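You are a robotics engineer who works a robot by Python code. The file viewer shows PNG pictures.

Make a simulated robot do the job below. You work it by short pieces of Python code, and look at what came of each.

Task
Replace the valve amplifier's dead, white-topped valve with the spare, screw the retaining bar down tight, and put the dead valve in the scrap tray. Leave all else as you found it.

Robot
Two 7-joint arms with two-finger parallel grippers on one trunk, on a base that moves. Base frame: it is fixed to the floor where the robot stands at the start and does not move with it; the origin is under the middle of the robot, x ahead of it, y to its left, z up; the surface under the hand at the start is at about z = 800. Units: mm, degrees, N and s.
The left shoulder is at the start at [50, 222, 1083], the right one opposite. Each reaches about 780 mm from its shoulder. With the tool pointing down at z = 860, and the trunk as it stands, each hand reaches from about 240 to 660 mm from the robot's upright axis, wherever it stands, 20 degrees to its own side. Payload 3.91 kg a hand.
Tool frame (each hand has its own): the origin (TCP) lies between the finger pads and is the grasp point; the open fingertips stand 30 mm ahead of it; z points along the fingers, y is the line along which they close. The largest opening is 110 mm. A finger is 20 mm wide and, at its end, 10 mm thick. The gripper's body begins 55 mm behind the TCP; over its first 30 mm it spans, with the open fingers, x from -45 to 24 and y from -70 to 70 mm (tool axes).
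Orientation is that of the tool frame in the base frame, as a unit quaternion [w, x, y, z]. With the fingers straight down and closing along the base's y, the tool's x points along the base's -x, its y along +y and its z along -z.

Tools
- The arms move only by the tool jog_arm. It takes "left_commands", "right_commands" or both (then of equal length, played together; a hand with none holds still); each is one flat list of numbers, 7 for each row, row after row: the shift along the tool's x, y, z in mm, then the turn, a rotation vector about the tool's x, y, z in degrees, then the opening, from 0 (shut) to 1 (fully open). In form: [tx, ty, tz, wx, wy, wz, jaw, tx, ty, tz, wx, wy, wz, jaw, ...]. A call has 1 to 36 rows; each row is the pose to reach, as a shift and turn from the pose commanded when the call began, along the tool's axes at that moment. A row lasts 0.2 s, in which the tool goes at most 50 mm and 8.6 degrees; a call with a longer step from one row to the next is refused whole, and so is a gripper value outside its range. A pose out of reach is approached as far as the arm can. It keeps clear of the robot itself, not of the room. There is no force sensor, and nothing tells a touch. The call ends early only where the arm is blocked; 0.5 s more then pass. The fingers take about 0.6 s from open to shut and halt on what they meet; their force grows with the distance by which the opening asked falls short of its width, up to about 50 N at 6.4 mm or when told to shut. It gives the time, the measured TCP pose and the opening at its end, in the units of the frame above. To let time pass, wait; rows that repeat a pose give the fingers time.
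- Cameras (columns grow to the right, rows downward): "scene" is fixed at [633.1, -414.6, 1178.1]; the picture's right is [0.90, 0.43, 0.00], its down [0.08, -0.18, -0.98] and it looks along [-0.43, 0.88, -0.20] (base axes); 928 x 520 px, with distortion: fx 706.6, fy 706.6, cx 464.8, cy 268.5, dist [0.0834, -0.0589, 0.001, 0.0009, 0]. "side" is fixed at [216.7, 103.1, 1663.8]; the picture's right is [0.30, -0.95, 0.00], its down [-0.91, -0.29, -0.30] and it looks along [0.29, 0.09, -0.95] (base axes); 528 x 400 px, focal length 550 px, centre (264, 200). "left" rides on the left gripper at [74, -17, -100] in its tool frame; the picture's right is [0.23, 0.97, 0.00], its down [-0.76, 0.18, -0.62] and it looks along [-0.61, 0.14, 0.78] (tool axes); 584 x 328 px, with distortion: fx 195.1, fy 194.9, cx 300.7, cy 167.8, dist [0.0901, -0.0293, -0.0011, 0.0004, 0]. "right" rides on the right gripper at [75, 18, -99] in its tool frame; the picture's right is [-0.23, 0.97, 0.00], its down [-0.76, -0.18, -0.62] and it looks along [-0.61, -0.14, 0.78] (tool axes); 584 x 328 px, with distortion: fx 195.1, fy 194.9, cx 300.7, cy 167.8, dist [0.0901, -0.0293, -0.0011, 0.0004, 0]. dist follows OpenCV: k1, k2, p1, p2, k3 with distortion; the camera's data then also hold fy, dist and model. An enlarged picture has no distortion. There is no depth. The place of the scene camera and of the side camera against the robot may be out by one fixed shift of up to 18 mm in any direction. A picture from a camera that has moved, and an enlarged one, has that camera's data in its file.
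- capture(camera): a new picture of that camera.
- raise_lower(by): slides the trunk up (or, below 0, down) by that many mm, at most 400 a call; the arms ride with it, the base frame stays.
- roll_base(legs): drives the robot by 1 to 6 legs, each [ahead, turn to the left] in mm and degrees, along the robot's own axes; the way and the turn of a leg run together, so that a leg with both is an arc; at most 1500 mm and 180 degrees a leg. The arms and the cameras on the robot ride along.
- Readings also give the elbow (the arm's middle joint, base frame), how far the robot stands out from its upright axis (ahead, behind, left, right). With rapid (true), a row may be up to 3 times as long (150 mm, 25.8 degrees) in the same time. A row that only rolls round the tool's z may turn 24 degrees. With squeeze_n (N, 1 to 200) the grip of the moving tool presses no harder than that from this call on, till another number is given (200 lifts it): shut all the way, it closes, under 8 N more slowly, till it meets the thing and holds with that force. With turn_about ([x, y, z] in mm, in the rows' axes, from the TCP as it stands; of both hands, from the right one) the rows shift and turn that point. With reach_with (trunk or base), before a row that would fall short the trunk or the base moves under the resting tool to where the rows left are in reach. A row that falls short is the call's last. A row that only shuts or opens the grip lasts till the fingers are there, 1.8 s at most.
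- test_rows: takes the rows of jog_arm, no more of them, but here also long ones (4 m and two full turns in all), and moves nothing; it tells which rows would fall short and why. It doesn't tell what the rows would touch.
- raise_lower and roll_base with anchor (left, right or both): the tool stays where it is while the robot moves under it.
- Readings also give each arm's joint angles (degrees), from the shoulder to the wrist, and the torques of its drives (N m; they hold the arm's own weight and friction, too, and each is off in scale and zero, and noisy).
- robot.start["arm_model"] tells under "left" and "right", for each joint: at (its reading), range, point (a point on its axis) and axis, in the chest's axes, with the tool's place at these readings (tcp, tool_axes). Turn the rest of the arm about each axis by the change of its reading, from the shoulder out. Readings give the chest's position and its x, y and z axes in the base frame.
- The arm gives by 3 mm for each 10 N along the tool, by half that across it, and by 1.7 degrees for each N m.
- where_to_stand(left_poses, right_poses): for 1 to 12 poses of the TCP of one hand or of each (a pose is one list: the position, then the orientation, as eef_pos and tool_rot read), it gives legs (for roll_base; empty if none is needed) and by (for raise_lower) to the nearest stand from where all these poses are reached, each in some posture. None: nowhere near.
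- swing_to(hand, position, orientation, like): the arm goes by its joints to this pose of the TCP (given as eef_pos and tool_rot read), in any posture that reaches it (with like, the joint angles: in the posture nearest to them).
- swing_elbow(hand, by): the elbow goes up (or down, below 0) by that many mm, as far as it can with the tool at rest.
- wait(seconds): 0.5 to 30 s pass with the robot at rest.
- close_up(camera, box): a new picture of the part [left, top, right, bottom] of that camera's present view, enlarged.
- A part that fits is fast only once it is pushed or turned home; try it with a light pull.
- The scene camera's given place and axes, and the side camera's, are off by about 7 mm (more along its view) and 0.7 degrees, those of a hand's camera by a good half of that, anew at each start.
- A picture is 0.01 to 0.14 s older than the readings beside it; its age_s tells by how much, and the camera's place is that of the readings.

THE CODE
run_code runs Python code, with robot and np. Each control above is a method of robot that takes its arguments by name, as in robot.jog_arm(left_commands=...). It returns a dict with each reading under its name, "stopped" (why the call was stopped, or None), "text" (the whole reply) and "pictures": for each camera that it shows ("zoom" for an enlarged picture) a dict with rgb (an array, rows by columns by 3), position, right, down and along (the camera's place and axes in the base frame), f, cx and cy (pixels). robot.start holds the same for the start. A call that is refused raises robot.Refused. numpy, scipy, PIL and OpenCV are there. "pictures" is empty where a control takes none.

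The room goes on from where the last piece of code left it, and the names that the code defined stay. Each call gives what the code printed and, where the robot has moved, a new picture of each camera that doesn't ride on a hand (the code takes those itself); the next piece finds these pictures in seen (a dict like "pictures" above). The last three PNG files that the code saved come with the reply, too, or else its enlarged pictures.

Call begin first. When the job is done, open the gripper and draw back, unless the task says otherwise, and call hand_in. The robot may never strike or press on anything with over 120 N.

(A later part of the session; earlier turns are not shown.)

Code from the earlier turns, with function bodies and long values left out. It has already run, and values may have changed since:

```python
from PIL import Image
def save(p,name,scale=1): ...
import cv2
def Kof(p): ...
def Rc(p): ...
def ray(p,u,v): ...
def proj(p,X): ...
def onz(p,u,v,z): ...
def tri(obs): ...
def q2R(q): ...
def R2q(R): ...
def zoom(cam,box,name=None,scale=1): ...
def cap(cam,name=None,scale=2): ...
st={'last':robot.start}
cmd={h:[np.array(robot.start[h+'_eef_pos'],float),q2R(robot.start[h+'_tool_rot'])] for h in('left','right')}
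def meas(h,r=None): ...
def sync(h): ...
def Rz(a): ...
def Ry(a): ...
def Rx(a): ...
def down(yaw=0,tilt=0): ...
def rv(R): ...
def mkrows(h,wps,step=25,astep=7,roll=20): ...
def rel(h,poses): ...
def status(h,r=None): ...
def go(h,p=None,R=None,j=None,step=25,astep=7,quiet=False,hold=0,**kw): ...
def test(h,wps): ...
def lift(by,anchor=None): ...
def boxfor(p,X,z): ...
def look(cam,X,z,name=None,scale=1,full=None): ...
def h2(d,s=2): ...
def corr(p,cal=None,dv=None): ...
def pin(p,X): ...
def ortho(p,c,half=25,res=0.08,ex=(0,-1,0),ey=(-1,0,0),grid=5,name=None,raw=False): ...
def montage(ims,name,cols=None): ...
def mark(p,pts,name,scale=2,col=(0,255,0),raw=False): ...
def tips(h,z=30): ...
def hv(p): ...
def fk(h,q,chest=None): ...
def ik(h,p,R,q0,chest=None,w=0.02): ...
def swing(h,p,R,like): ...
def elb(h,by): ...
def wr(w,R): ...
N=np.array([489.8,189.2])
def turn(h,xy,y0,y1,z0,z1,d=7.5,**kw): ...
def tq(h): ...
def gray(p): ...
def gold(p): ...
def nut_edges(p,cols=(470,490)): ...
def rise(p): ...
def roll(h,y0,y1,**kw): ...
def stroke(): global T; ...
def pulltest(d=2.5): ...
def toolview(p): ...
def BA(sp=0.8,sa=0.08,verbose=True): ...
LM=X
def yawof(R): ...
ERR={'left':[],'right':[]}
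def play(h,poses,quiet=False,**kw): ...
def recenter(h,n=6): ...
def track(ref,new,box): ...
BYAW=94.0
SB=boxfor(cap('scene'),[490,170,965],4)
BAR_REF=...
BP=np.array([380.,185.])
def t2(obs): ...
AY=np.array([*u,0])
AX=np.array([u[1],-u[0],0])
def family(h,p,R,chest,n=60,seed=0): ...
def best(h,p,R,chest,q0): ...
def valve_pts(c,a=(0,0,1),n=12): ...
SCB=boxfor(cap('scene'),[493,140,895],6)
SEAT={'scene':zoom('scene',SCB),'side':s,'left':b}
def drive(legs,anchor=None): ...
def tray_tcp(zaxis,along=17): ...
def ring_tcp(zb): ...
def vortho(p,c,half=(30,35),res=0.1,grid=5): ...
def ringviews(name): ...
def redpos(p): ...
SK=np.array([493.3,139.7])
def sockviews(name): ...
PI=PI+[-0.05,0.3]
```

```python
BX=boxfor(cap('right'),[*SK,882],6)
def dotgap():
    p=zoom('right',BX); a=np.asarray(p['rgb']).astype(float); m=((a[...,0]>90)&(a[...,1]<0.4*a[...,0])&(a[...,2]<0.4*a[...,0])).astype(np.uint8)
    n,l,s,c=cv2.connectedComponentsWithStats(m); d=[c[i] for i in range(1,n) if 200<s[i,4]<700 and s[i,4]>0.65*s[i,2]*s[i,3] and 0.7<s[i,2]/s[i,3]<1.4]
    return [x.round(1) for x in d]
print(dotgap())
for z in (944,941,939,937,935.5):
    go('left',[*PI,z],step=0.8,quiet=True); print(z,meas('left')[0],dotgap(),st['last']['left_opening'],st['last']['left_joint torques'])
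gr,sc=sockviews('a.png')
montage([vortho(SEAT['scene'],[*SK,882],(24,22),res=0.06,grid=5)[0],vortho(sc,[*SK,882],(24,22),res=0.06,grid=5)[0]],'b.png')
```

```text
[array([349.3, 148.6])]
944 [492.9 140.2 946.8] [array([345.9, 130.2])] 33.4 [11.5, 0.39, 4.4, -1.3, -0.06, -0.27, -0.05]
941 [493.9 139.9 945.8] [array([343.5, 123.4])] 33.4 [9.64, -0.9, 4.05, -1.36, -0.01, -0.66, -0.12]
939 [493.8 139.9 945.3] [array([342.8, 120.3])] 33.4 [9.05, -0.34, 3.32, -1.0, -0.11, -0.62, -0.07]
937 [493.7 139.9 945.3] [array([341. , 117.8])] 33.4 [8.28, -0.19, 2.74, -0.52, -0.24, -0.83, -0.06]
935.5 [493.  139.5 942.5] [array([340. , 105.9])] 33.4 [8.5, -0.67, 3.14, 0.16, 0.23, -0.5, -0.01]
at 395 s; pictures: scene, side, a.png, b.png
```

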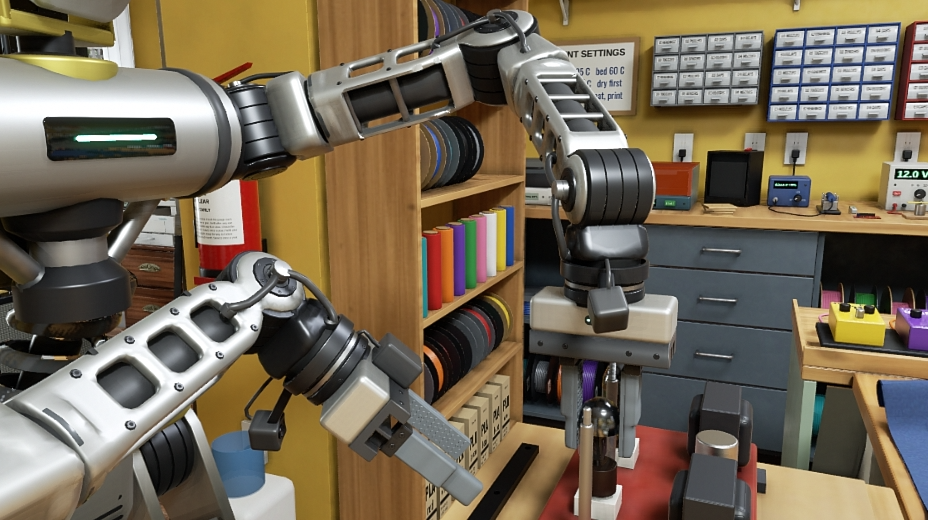

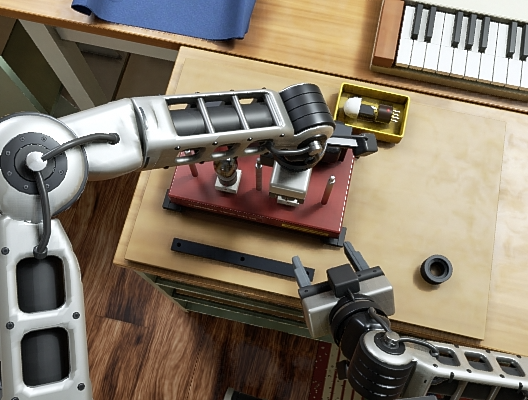

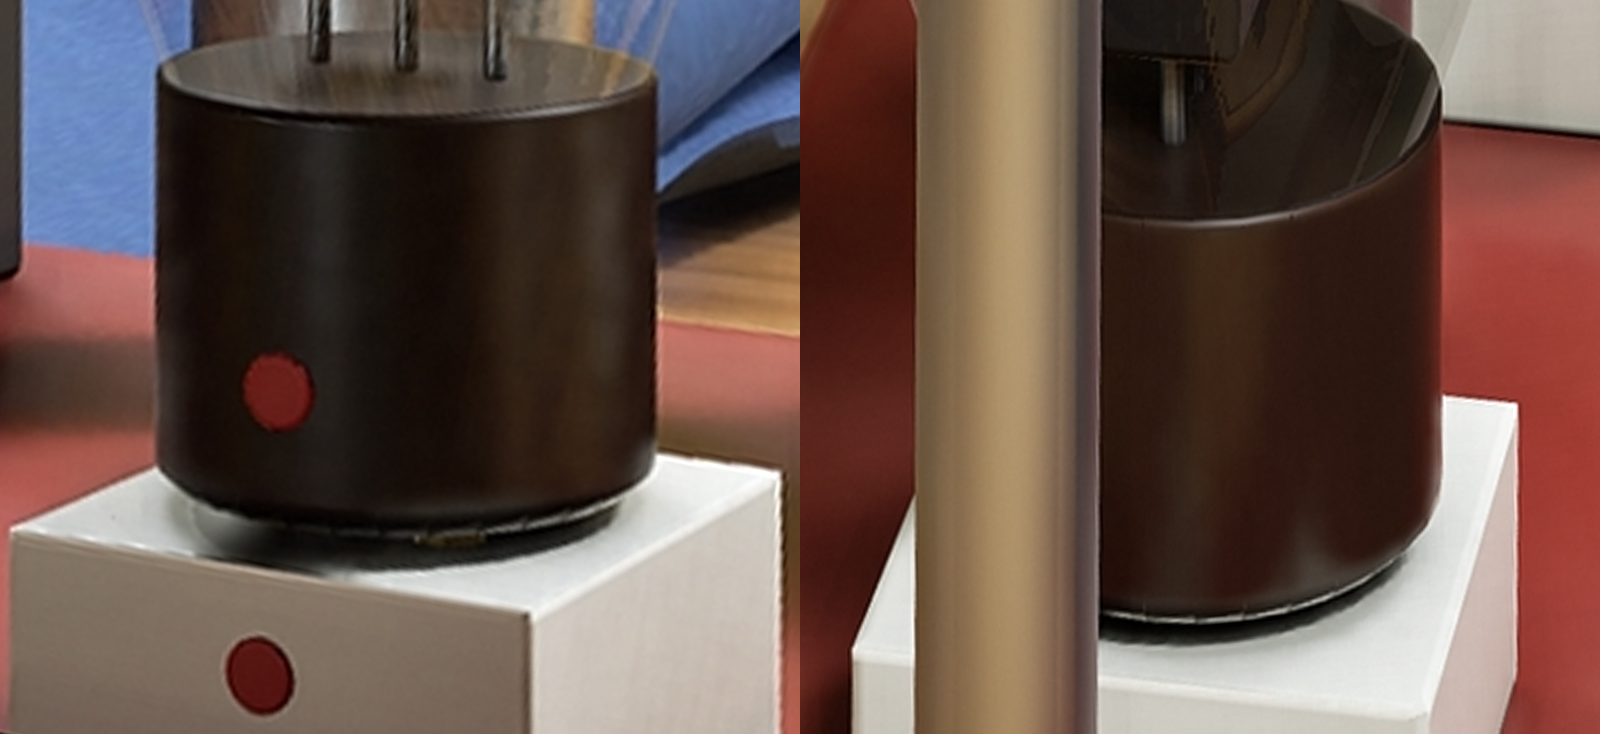

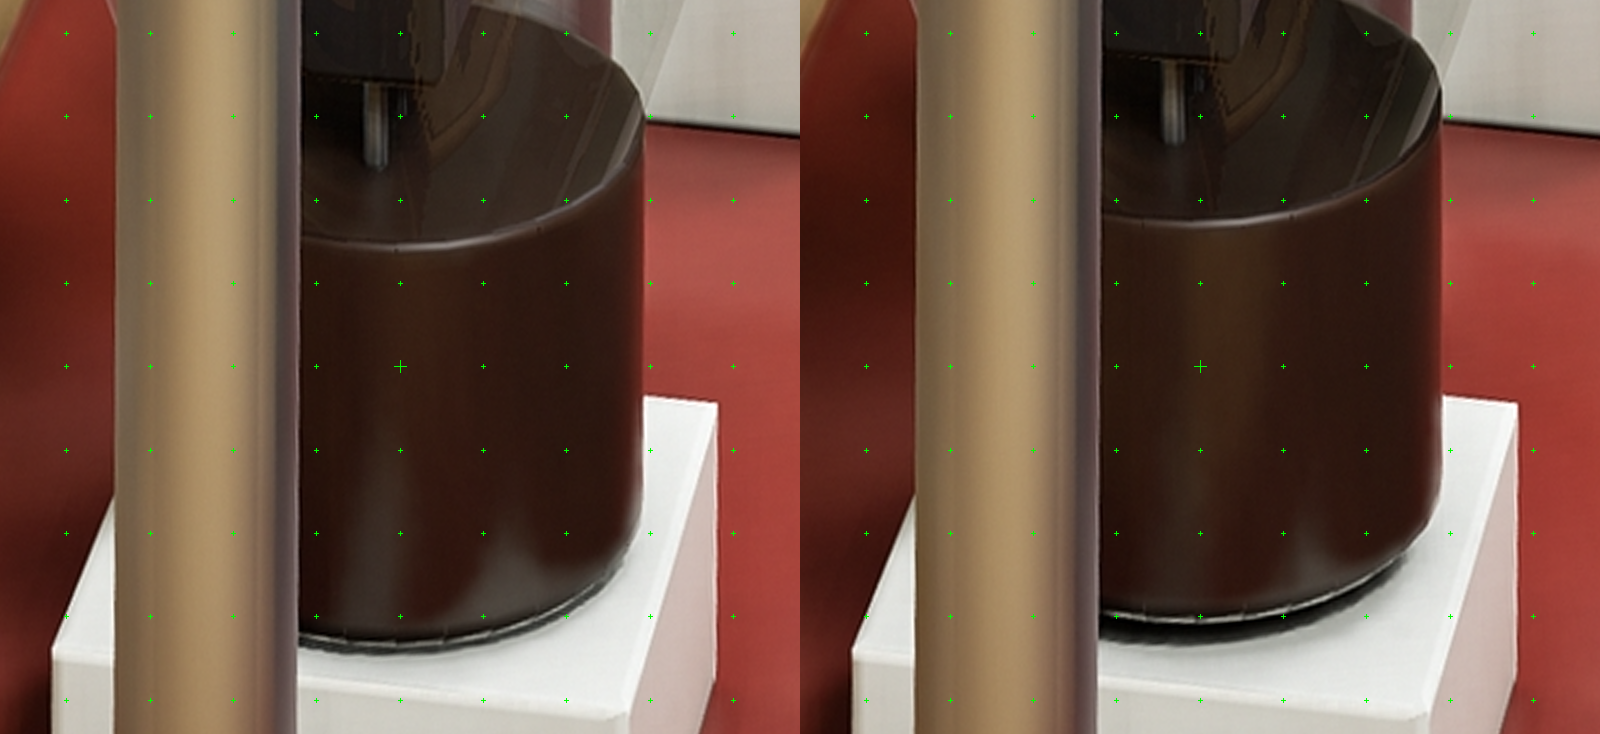

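```python
for z in (934,932.5,931):
    go('left',[*PI,z],step=0.7,quiet=True); print(z,meas('left')[0],dotgap(),st['last']['left_opening'],st['last']['left_joint torques'])
gr,sc=sockviews('a.png')
montage([vortho(SEAT['scene'],[*SK,882],(24,22),res=0.06,grid=5)[0],vortho(sc,[*SK,882],(24,22),res=0.06,grid=5)[0]],'b.png')
```

```text
934 [493.6 139.6 940.6] [array([338.2,  97.3])] 33.4 [7.82, -1.2, 3.01, -0.31, 0.32, -0.38, -0.09]
932.5 [493.9 139.7 940.6] [array([337.3,  97. ])] 33.4 [7.49, -1.06, 2.47, -0.63, -0.11, -0.63, -0.07]
931 [494.  139.8 940.5] [array([336.3,  96. ])] 33.4 [6.68, -0.6, 2.14, -0.39, -0.2, -0.81, -0.12]
at 398 s; pictures: scene, side, a.png, b.png
```

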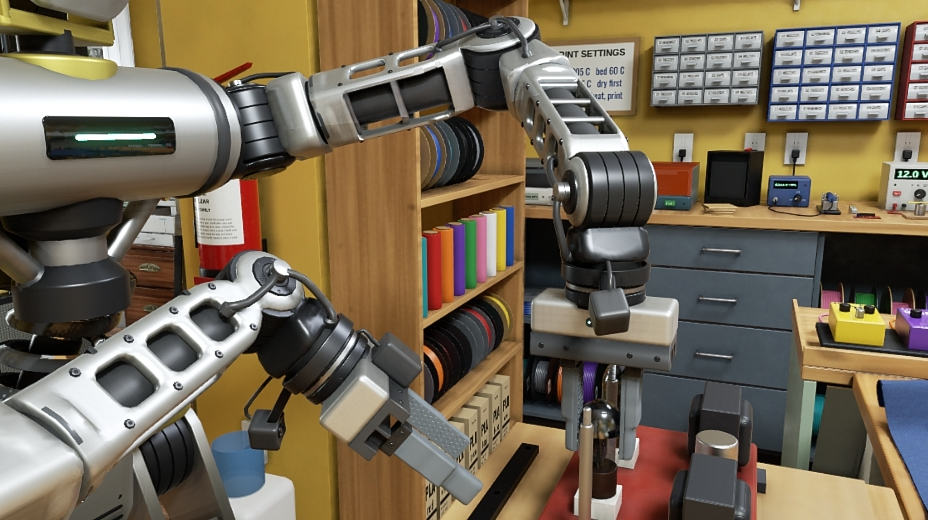

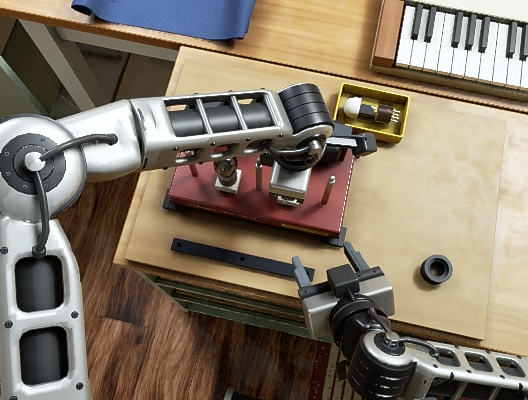

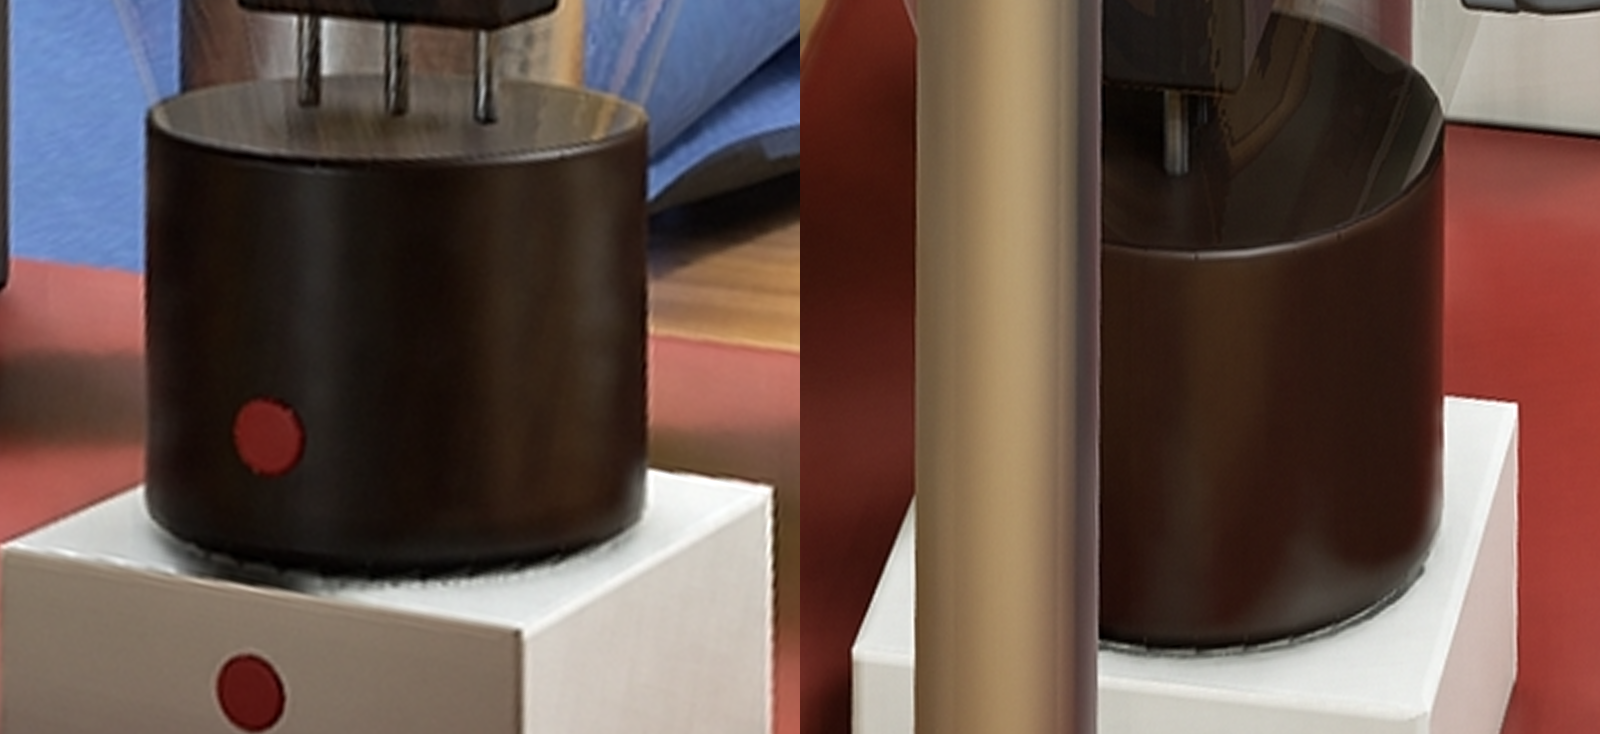

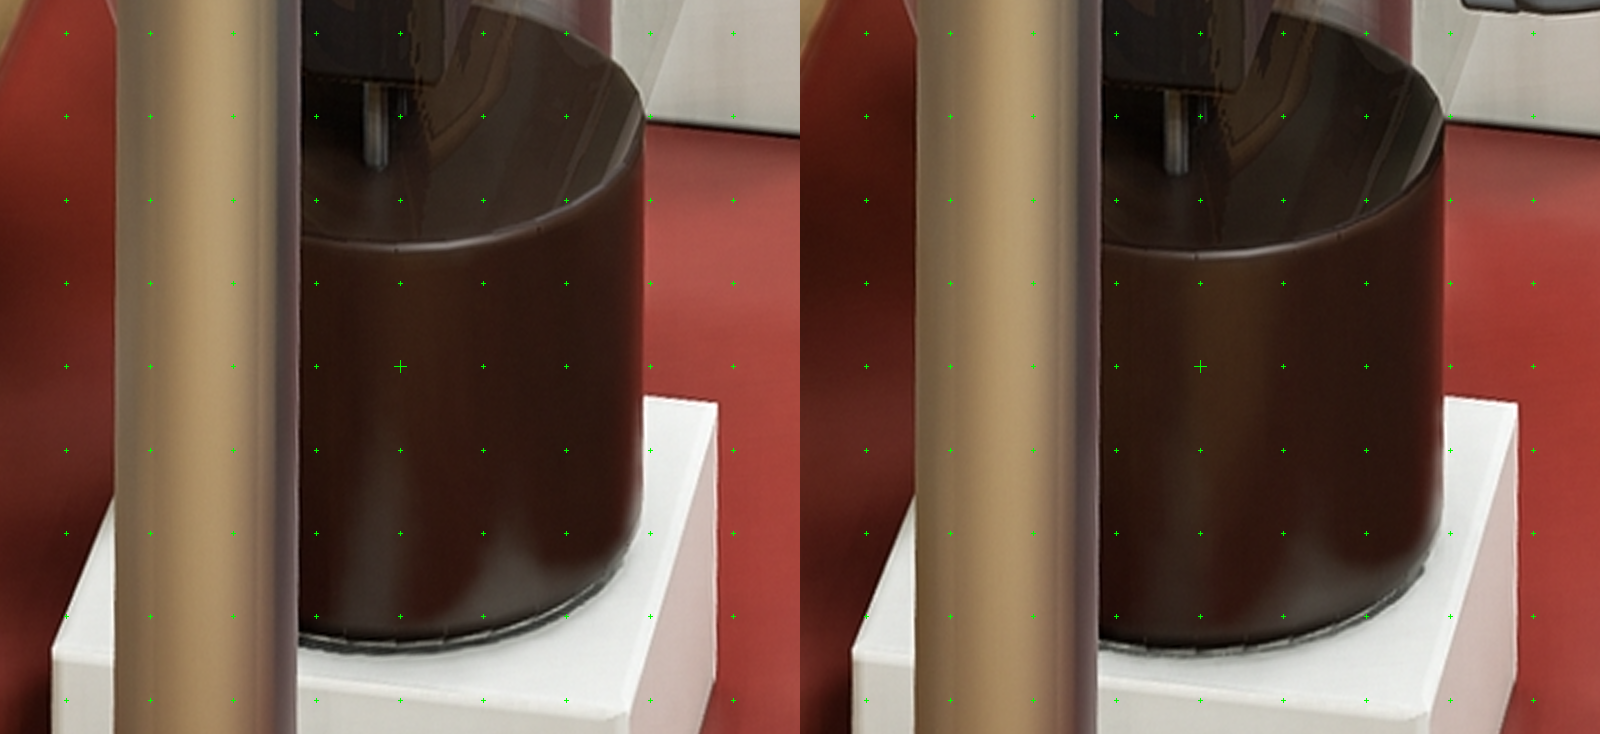

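```python
ref=zoom('scene',SCB); bx=(470,270,545,305)
go('left',[*PI+[0.5,0],941.5],step=1.5,quiet=True); n=zoom('scene',SCB); print('pull',meas('left')[0],track(ref,n,bx),st['last']['left_joint torques'])
go('left',[*PI+[0.5,0],934],step=1.5,quiet=True); n=zoom('scene',SCB); print('push',meas('left')[0],track(ref,n,bx),st['last']['left_joint torques'])
go('left',[*PI+[0.5,0],938.5],step=1.5,quiet=True)
go('left',j=0.45,hold=3)
go('left',[*PI+[0.5,0],1030],step=10)
n=zoom('scene',SCB); n['cam']='scene'; print(track(ref,n,bx))
montage([vortho(SEAT['scene'],[*SK,882],(24,22),res=0.08,grid=5)[0],vortho(n,[*SK,882],(24,22),res=0.08,grid=5)[0]],'b.png')
gr=look('right',[490,185,905],2.6); Image.fromarray(gr['rgb'][::-1,::-1].astype(np.uint8)).resize((1168,656),Image.LANCZOS).save('a.png')
```

```text
pull [493.6 139.3 939.8] (array([ 0.76, -0.31], dtype=float32), 0.96) [15.31, 1.52, 5.74, -2.5, -0.5, 0.34, -0.1]
push [493.5 139.2 939.8] (array([ 0.67, -0.19], dtype=float32), 0.98) [9.39, -0.53, 3.09, -1.72, -0.58, -0.5, -0.03]
left t 402.3 pos [493.7 138.6 940.5] err [ 1.45 -1.    2.  ] rerr [-0.   -0.   -0.03] open 49.4 q [ 108.   27. -124.   89.  -72.   65.  -33.] stop None
left t 404.9 pos [ 493.3  139.6 1032.5] err [1.05 0.   2.5 ] rerr [-0.   -0.   -0.03] open 49.4 q [ 116.   29. -119.   89.  -66.   76.  -35.] stop None
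(array([ 0.16, -0.1 ], dtype=float32), 0.92)
at 405 s; pictures: scene, side, b.png, a.png
```

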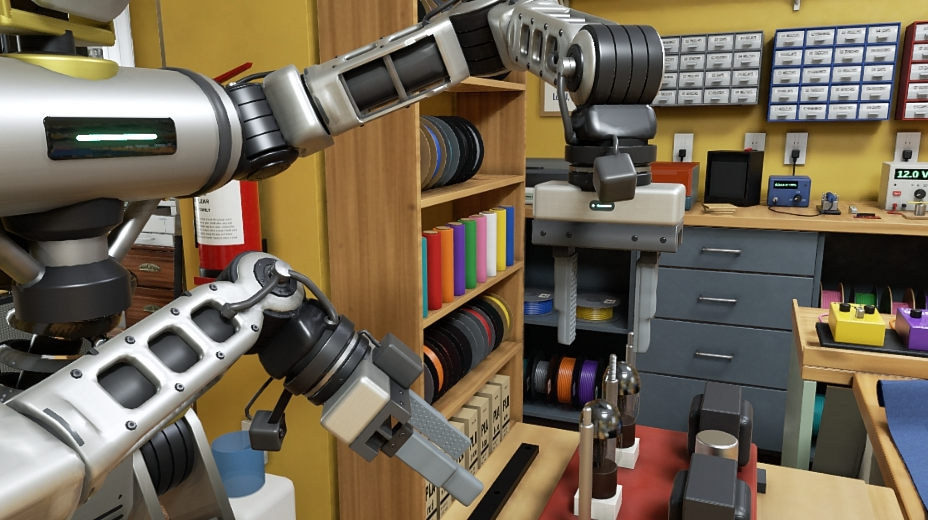

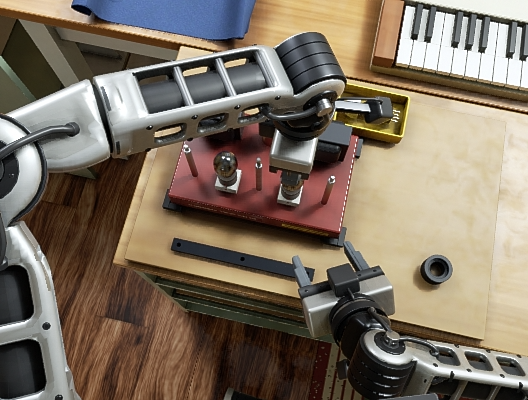

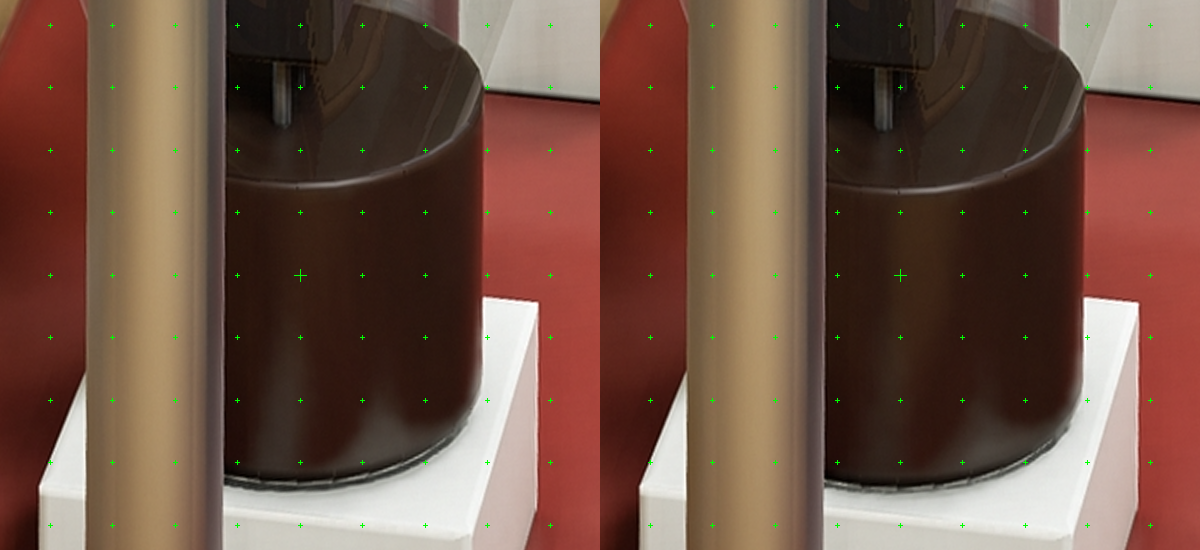

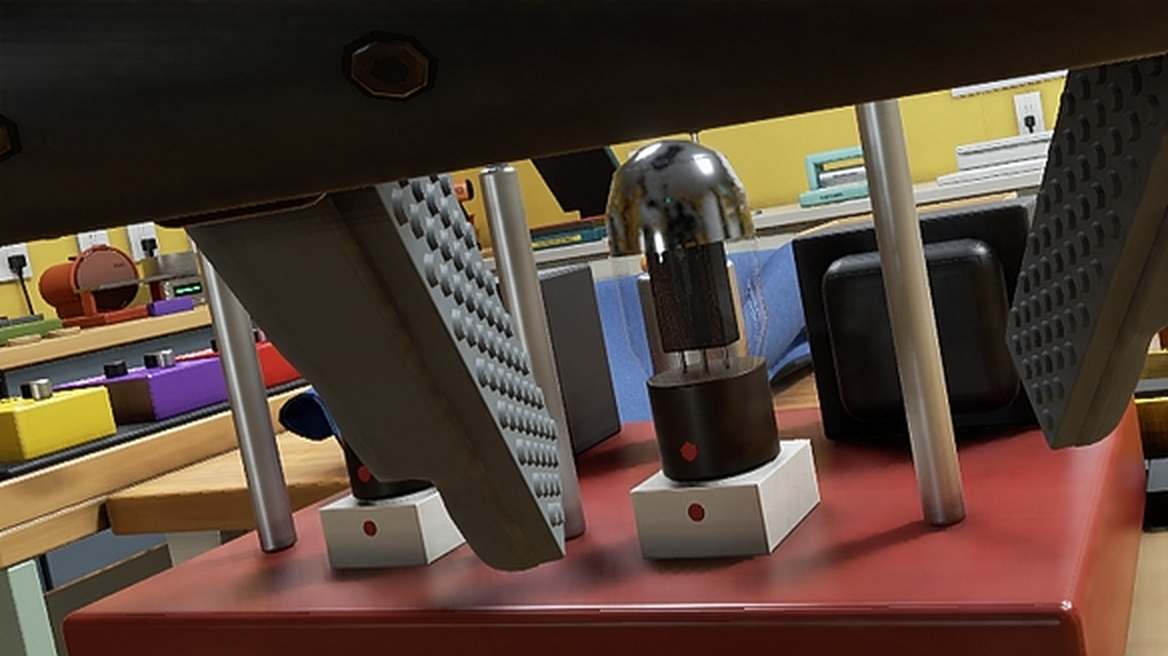

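```python
go('right',[375,0,955],down(35,46),step=15,quiet=True)
go('right',[385,-110,980],down(45,45),quiet=True)
go('right',[400,-150,950],down(75,25),quiet=True)
ERR['left'].clear()
go('left',[440,165,1035],down(BYAW),j=0.36)
for z in (1035,980,930,900): go('left',[*BP,z],down(BYAW),step=15)
recenter('left',5)
go('left',[*BP,875],down(BYAW),step=10)
g=look('left',[*BP,820],1.6)
ortho(hv(g),[*BP,820],(125,25),res=0.16,ex=-AY,ey=-AX,name='a.png')
g6=look('left',[*BP,820],6); ortho(hv(g6),[*BP,820],(20,15),res=0.05,ex=-AY,ey=-AX,name='b.png')
```

```text
left t 410.7 pos [ 439.3  166.7 1037.1] err [-0.7  1.7  2.1] rerr [ 0.01 -0.32 -0.11] open 40.5 q [ 122.   38. -120.  105.  -68.   76.  -29.] stop None
left t 412.2 pos [ 378.6  187.1 1034.8] err [-1.4  2.1 -0.2] rerr [-0.15 -0.33 -0.11] open 40.5 q [ 127.   47. -123.  120.  -70.   75.  -23.] stop None
left t 413.5 pos [381.7 185.3 980.6] err [1.7 0.3 0.6] rerr [-0.07 -0.41 -0.19] open 40.5 q [ 121.   45. -127.  120.  -78.   68.  -20.] stop None
left t 414.8 pos [381.7 184.2 929.9] err [ 1.7 -0.8 -0.1] rerr [-0.07 -0.41 -0.19] open 40.5 q [ 112.   45. -127.  120.  -86.   64.  -17.] stop None
left t 415.5 pos [381.3 185.1 897.9] err [ 1.3  0.1 -2.1] rerr [-0.07 -0.41 -0.19] open 40.5 q [ 105.   45. -125.  118.  -92.   63.  -16.] stop None
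recenter left [ 0.52  0.68  0.06 -0.07 -0.38 -0.16] [1.31 1.07 1.36 0.05 0.04 0.04]
left t 416.4 pos [381.7 185.4 875. ] err [1.7 0.4 0. ] rerr [ 0.07  0.41 -0.11] open 40.5 q [ 101.   44. -126.  116.  -95.   61.  -15.] stop None
at 417 s; pictures: scene, side, a.png, b.png
```

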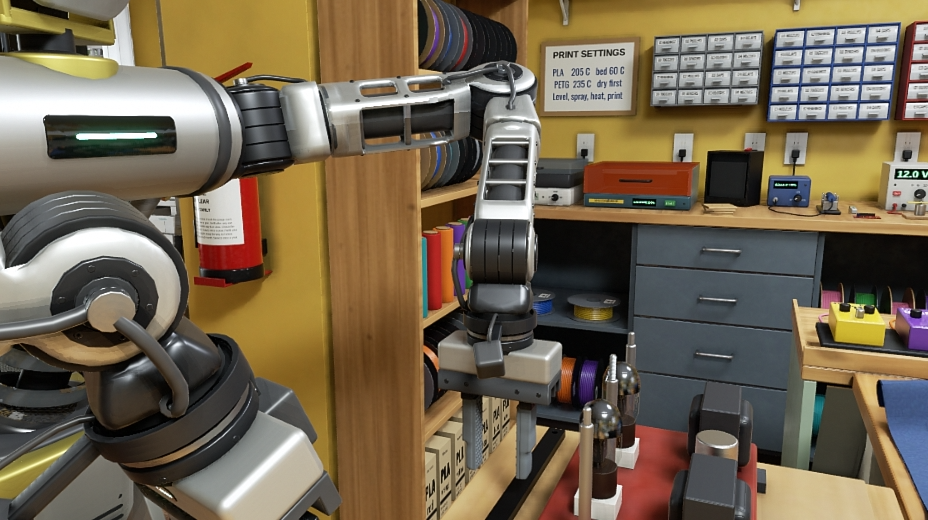

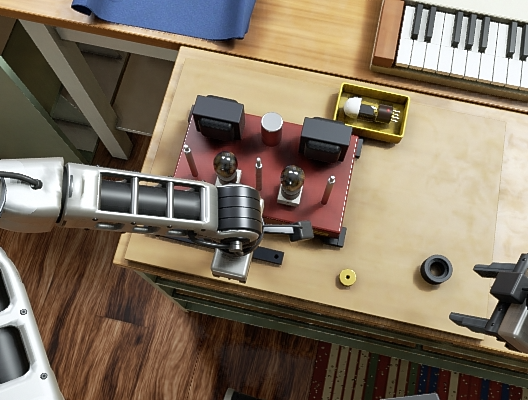

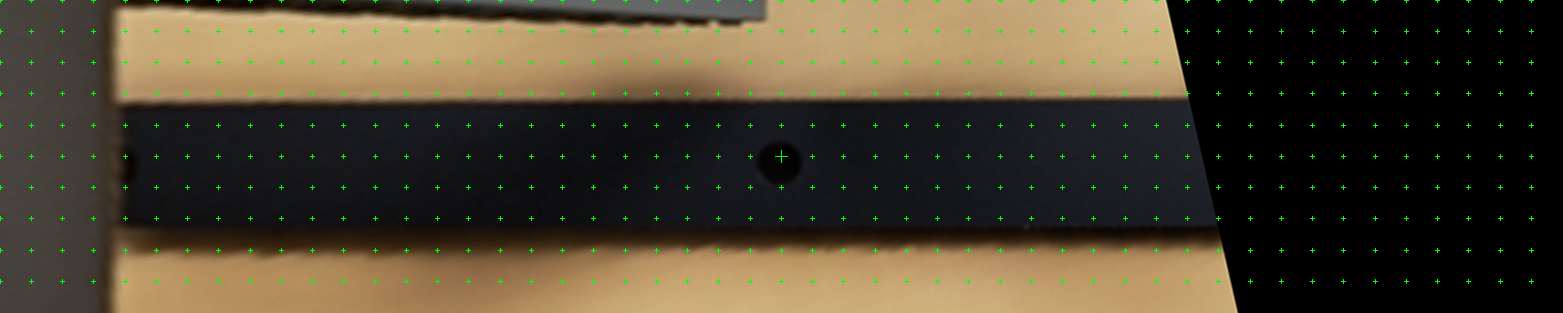

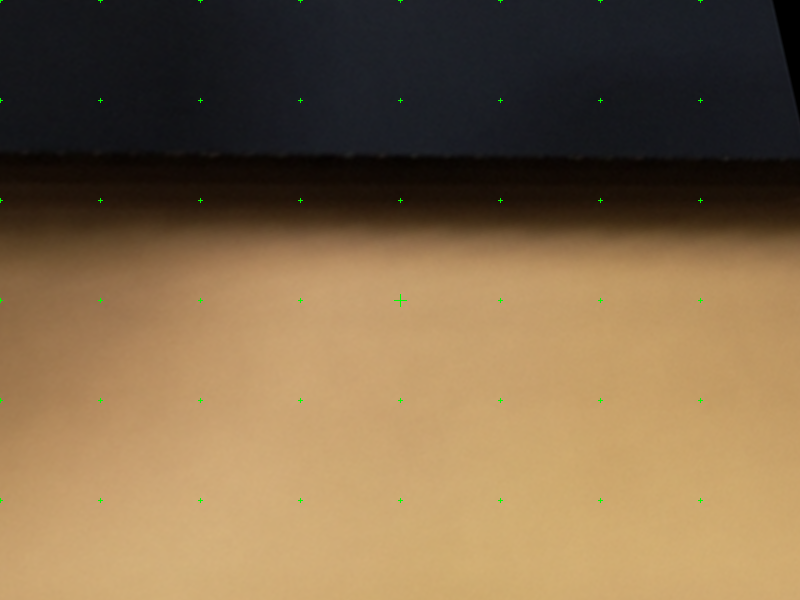

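```python
go('left',[*BP,960],down(BYAW),step=15)
r=robot.wait(seconds=2); st['last']=r
g=look('left',[390,220,820],1.0,'a.png',2)
go('left',[370,380,1060],down(BYAW),step=25)
s=look('side',[480,170,830],1.9,'b.png',2)
```

```text
left t 418.6 pos [379.2 183.6 960.3] err [-0.8 -1.4  0.3] rerr [ 0.15  0.33 -0.11] open 40.5 q [ 114.   47. -121.  120.  -82.   71.  -19.] stop None
left t 422.9 pos [ 370.1  379.6 1062. ] err [ 0.1 -0.4  2. ] rerr [-0.17  0.16 -0.03] open 40.5 q [ 130.   80. -118.  112.  -79.   98.  -54.] stop None
at 423 s; pictures: scene, side, a.png, b.png
```

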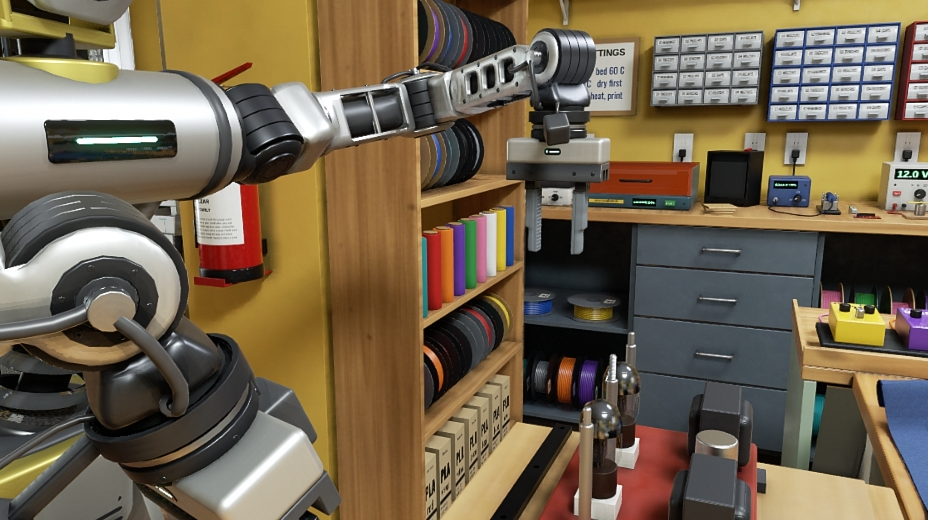

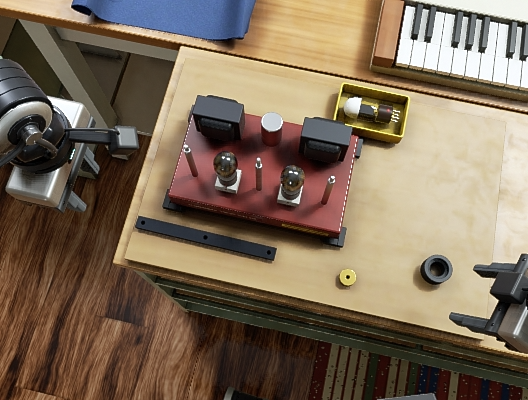

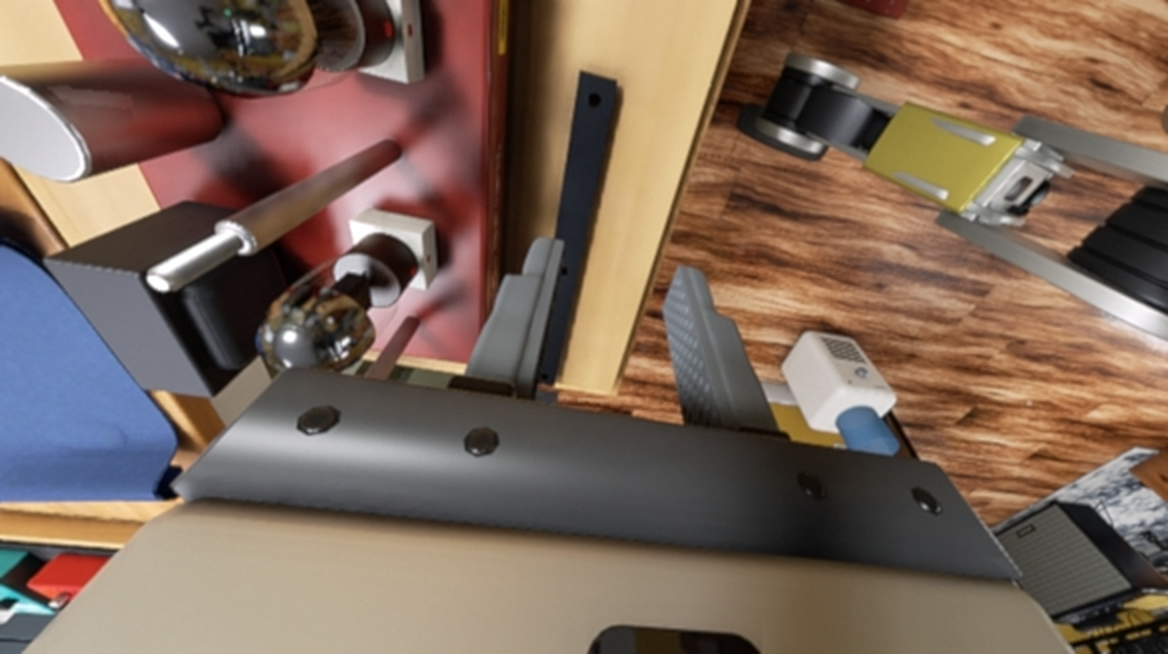

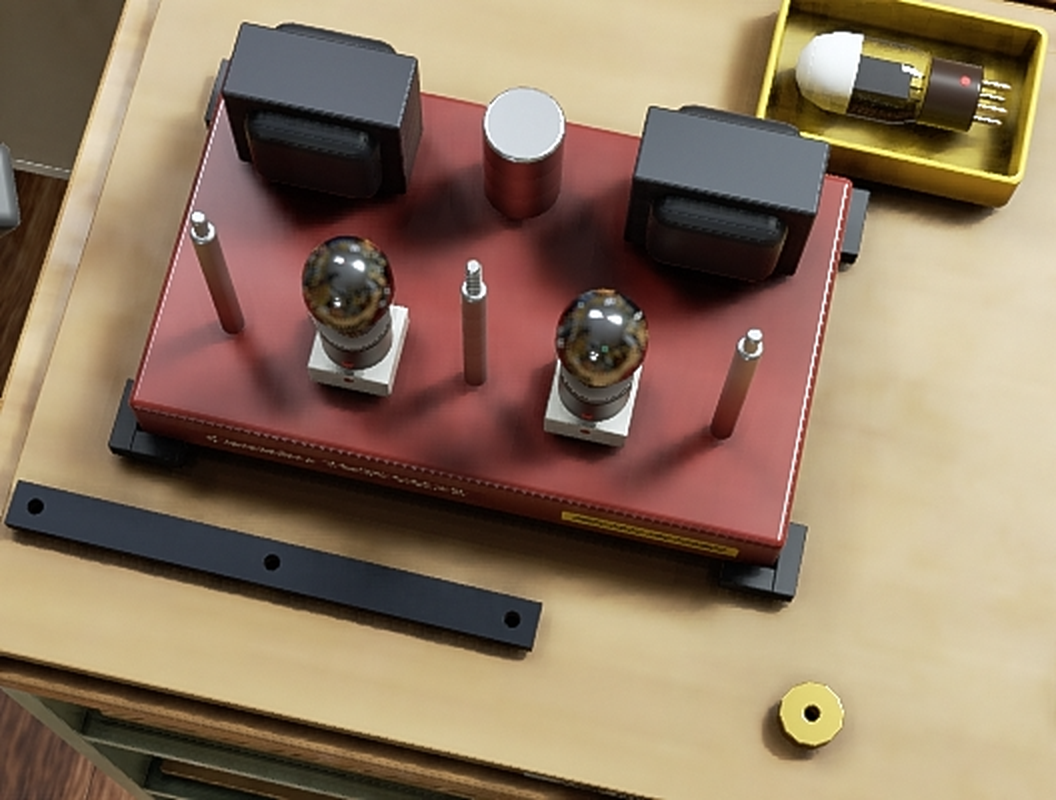

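```python
hs=[onz(corr(s),(u+.5)/2-.5,(v+.5)/2-.5,820) for u,v in ((35,506),(272,562),(512,619))]; print(hs)
d=hs[0]-hs[2]; by=np.degrees(np.arctan2(d[1],d[0])); print(by,np.linalg.norm(d))
print('nut',onz(corr(s),405.3,356,823))
BP2=hs[1][:2].copy()
go('left',[BP2[0]-5,BP2[1],1030],down(by),j=0.32,quiet=True)
go('left',[*BP2,930],down(by),step=15,quiet=True)
go('left',[*BP2,880],down(by),step=10)
bAY=np.array([*(d[:2]/np.linalg.norm(d[:2])),0]); bAX=np.array([bAY[1],-bAY[0],0])
g=look('left',[*BP2,820],1.6)
ortho(hv(g),[*BP2,820],(125,25),res=0.16,ex=-bAY,ey=-bAX,name='a.png')
```

```text
[array([390.76, 356.88, 820.  ]), array([396.64, 251.73, 820.  ]), array([402.37, 146.95, 820.  ])]
93.16476686169514 210.25607127633154
nut [399.6   16.77 823.  ]
left t 427.8 pos [395.9 252.5 880.4] err [-0.74  0.77  0.4 ] rerr [-0.17  0.16  0.4 ] open 35.5 q [ 101.   56. -124.  113.  -94.   65.  -30.] stop None
at 428 s; pictures: scene, side, a.png
```

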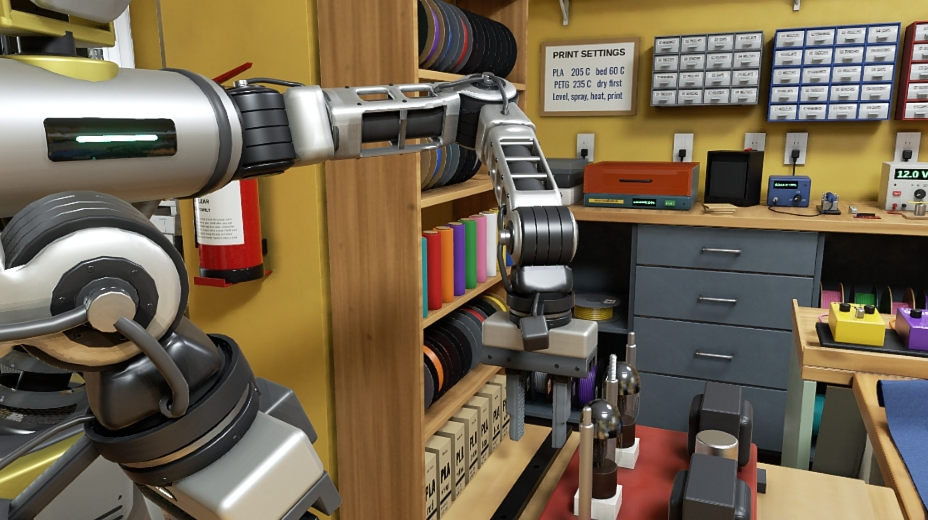

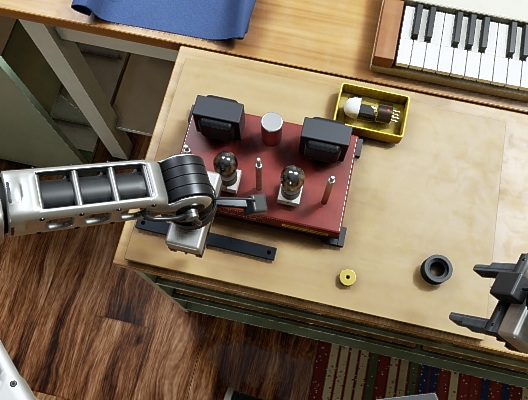

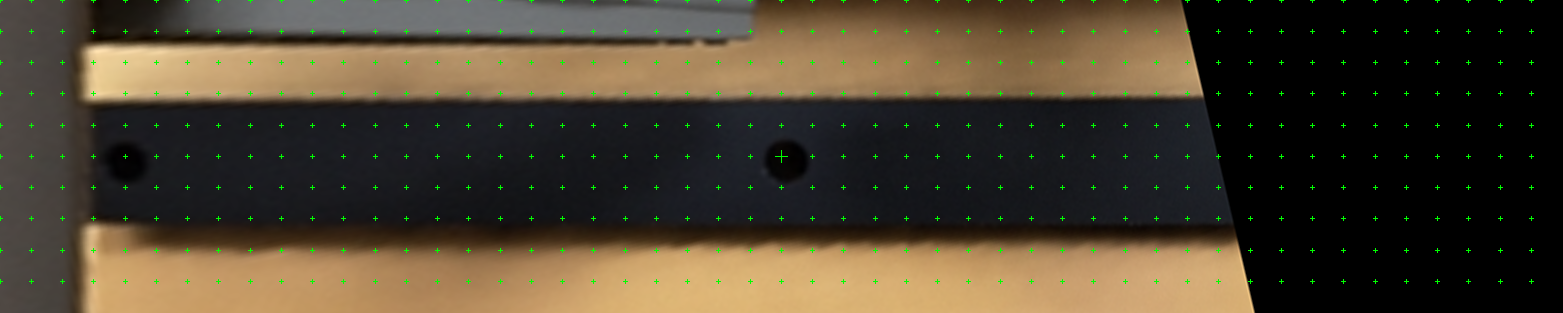

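```python
BP2=BP2+[-0.6,-0.9]
def barcheck():
    g=look('left',[*BP2,820],2.5); I=ortho(hv(g),[*BP2,820],(20,14),res=0.1,ex=-bAY,ey=-bAX,grid=0); a=np.asarray(I).astype(float).sum(-1)
    m=cv2.GaussianBlur(a,(0,0),12)[60:220,60:340]; v,u=np.unravel_index(m.argmin(),m.shape); return np.array([(u+60)*0.1-20,(v+60)*0.1-14]),I
go('left',[*BP2,862],step=6)
e,I1=barcheck(); print(e)
assert np.abs(e).max()<3
go('left',[*BP2,843.8],step=3)
e,I2=barcheck(); print(e)
assert np.abs(e).max()<3
go('left',j=0.0,hold=2,squeeze_n=40); tq('left')
go('left',[*BP2,870],step=4)
g6=look('left',cmd['left'][0]+[0,0,-23.5],6)
montage([I1,I2,ortho(hv(g6),cmd['left'][0]+[0,0,-23.5],(20,14),res=0.1,ex=-bAY,ey=-bAX),ortho(hv(BAR_REF['hand6']),BAR_REF['cmd']+[0,0,-23.5],(20,14),res=0.1,ex=-AY,ey=-AX)],'a.png',2)
```

```text
left t 428.9 pos [395.5 250.6 863.3] err [-0.54 -0.23  1.3 ] rerr [-0.17  0.16  0.4 ] open 35.5 q [  99.   54. -125.  112.  -96.   62.  -29.] stop None
[-0.5 -0.3]
left t 430.7 pos [397.3 250.8 843.4] err [ 1.26 -0.03 -0.4 ] rerr [-0.17  0.16  0.4 ] open 35.5 q [  96.   54. -125.  110.  -97.   60.  -29.] stop None
[-0.4  0.5]
left t 431.9 pos [397.2 250.8 843.3] err [ 1.16 -0.03 -0.5 ] rerr [-0.33  0.15 -0.09] open 19.7 q [  96.   54. -125.  110.  -97.   60.  -29.] stop None
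   tq [9.8, 0.06, 4.8, 0.74, -0.06, 0.06, -0.07]
left t 433.6 pos [395.6 250.4 869. ] err [-0.44 -0.43 -1.  ] rerr [-0.33  0.15 -0.09] open 19.7 q [  99.   55. -124.  113.  -95.   64.  -30.] stop None
at 434 s; pictures: scene, side, a.png
```

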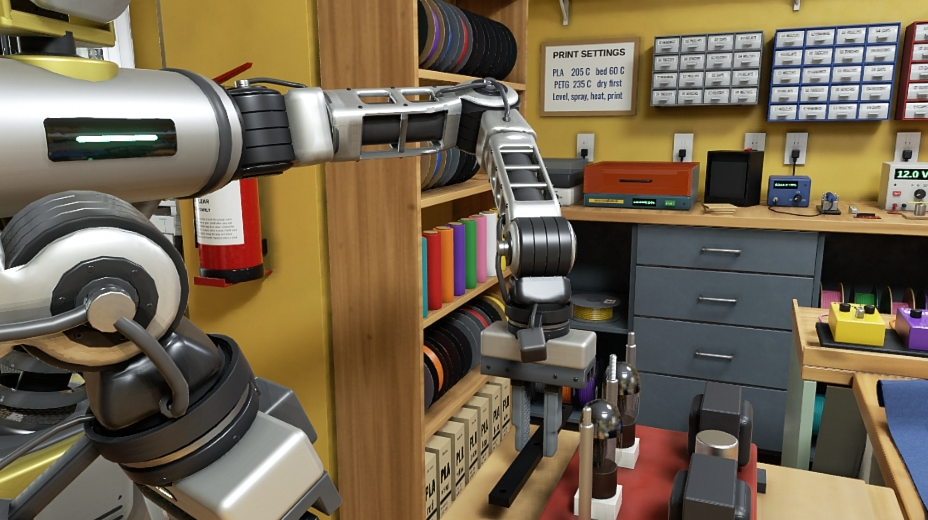

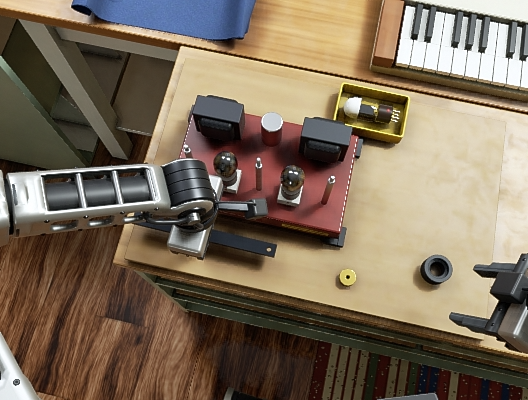

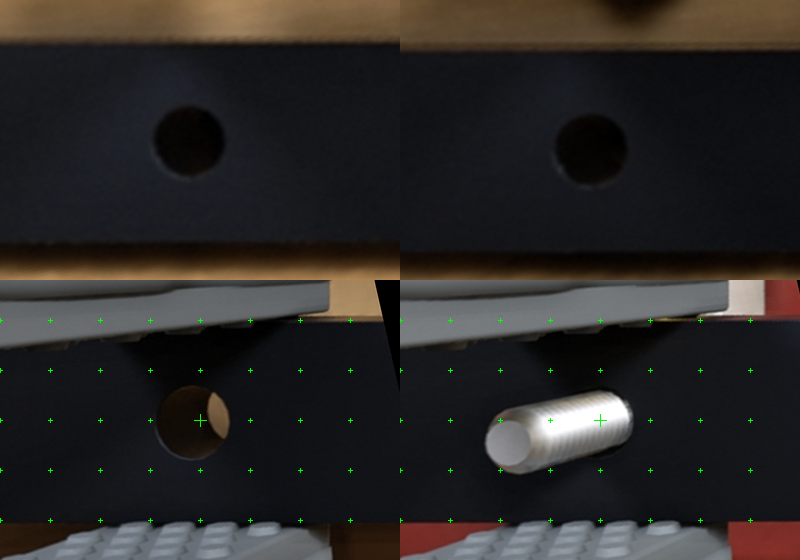

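```python
go('left',[BP2[0]-6,BP2[1],1040],step=15,quiet=True)
go('left',[*N,1040],down(BYAW),step=15)
go('left',[*N,1016],down(BYAW),step=5)
go('right',[385,-110,1000],down(45,45),quiet=True)
go('right',[375,20,1000],down(33,48),step=20,quiet=True)
go('right',[385,90,1005],down(25,50),step=15); print(st['last']['right_elbow'])
def barviews(name):
    full=cap('right'); ims=[]
    for k in ('sR','sC','sL'):
        c=np.array([*LM[k][:2],978]); gr=look('right',c,6,full=full); I,e1=vortho(gr,c,(22,20),res=0.1,grid=0); ims.append(I)
    full=cap('scene')
    for k in ('sR','sC','sL'):
        c=np.array([*LM[k][:2],978]); gr=look('scene',c,6,full=full); I,e2=vortho(gr,c,(22,20),res=0.1,grid=0); ims.append(I)
    montage(ims,name,3)
barviews('a.png')
n=zoom('scene',SB); montage([Image.fromarray(x['rgb'][:,250:680].astype(np.uint8)) for x in (BAR_REF['scene_up2'],n)],'b.png')
```

```text
left t 438.3 pos [ 491.7  186.5 1039. ] err [ 1.9 -2.7 -1. ] rerr [0.08 0.08 0.13] open 19.7 q [ 112.   38. -110.   90.  -73.   84.  -37.] stop None
left t 439.6 pos [ 490.3  188.1 1015. ] err [ 0.5 -1.1 -1. ] rerr [0.   0.   0.13] open 19.7 q [ 110.   38. -111.   92.  -75.   81.  -37.] stop None
right t 444.5 pos [ 384.5   91.4 1004.5] err [-0.5  1.4 -0.5] rerr [-0.33 -0.11  0.06] open 65.9 q [ 69.   7. -84. 121.  23. -95.  77.] stop None
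[336.8, -240.1, 1067.5]
at 444 s; pictures: scene, side, a.png, b.png
```

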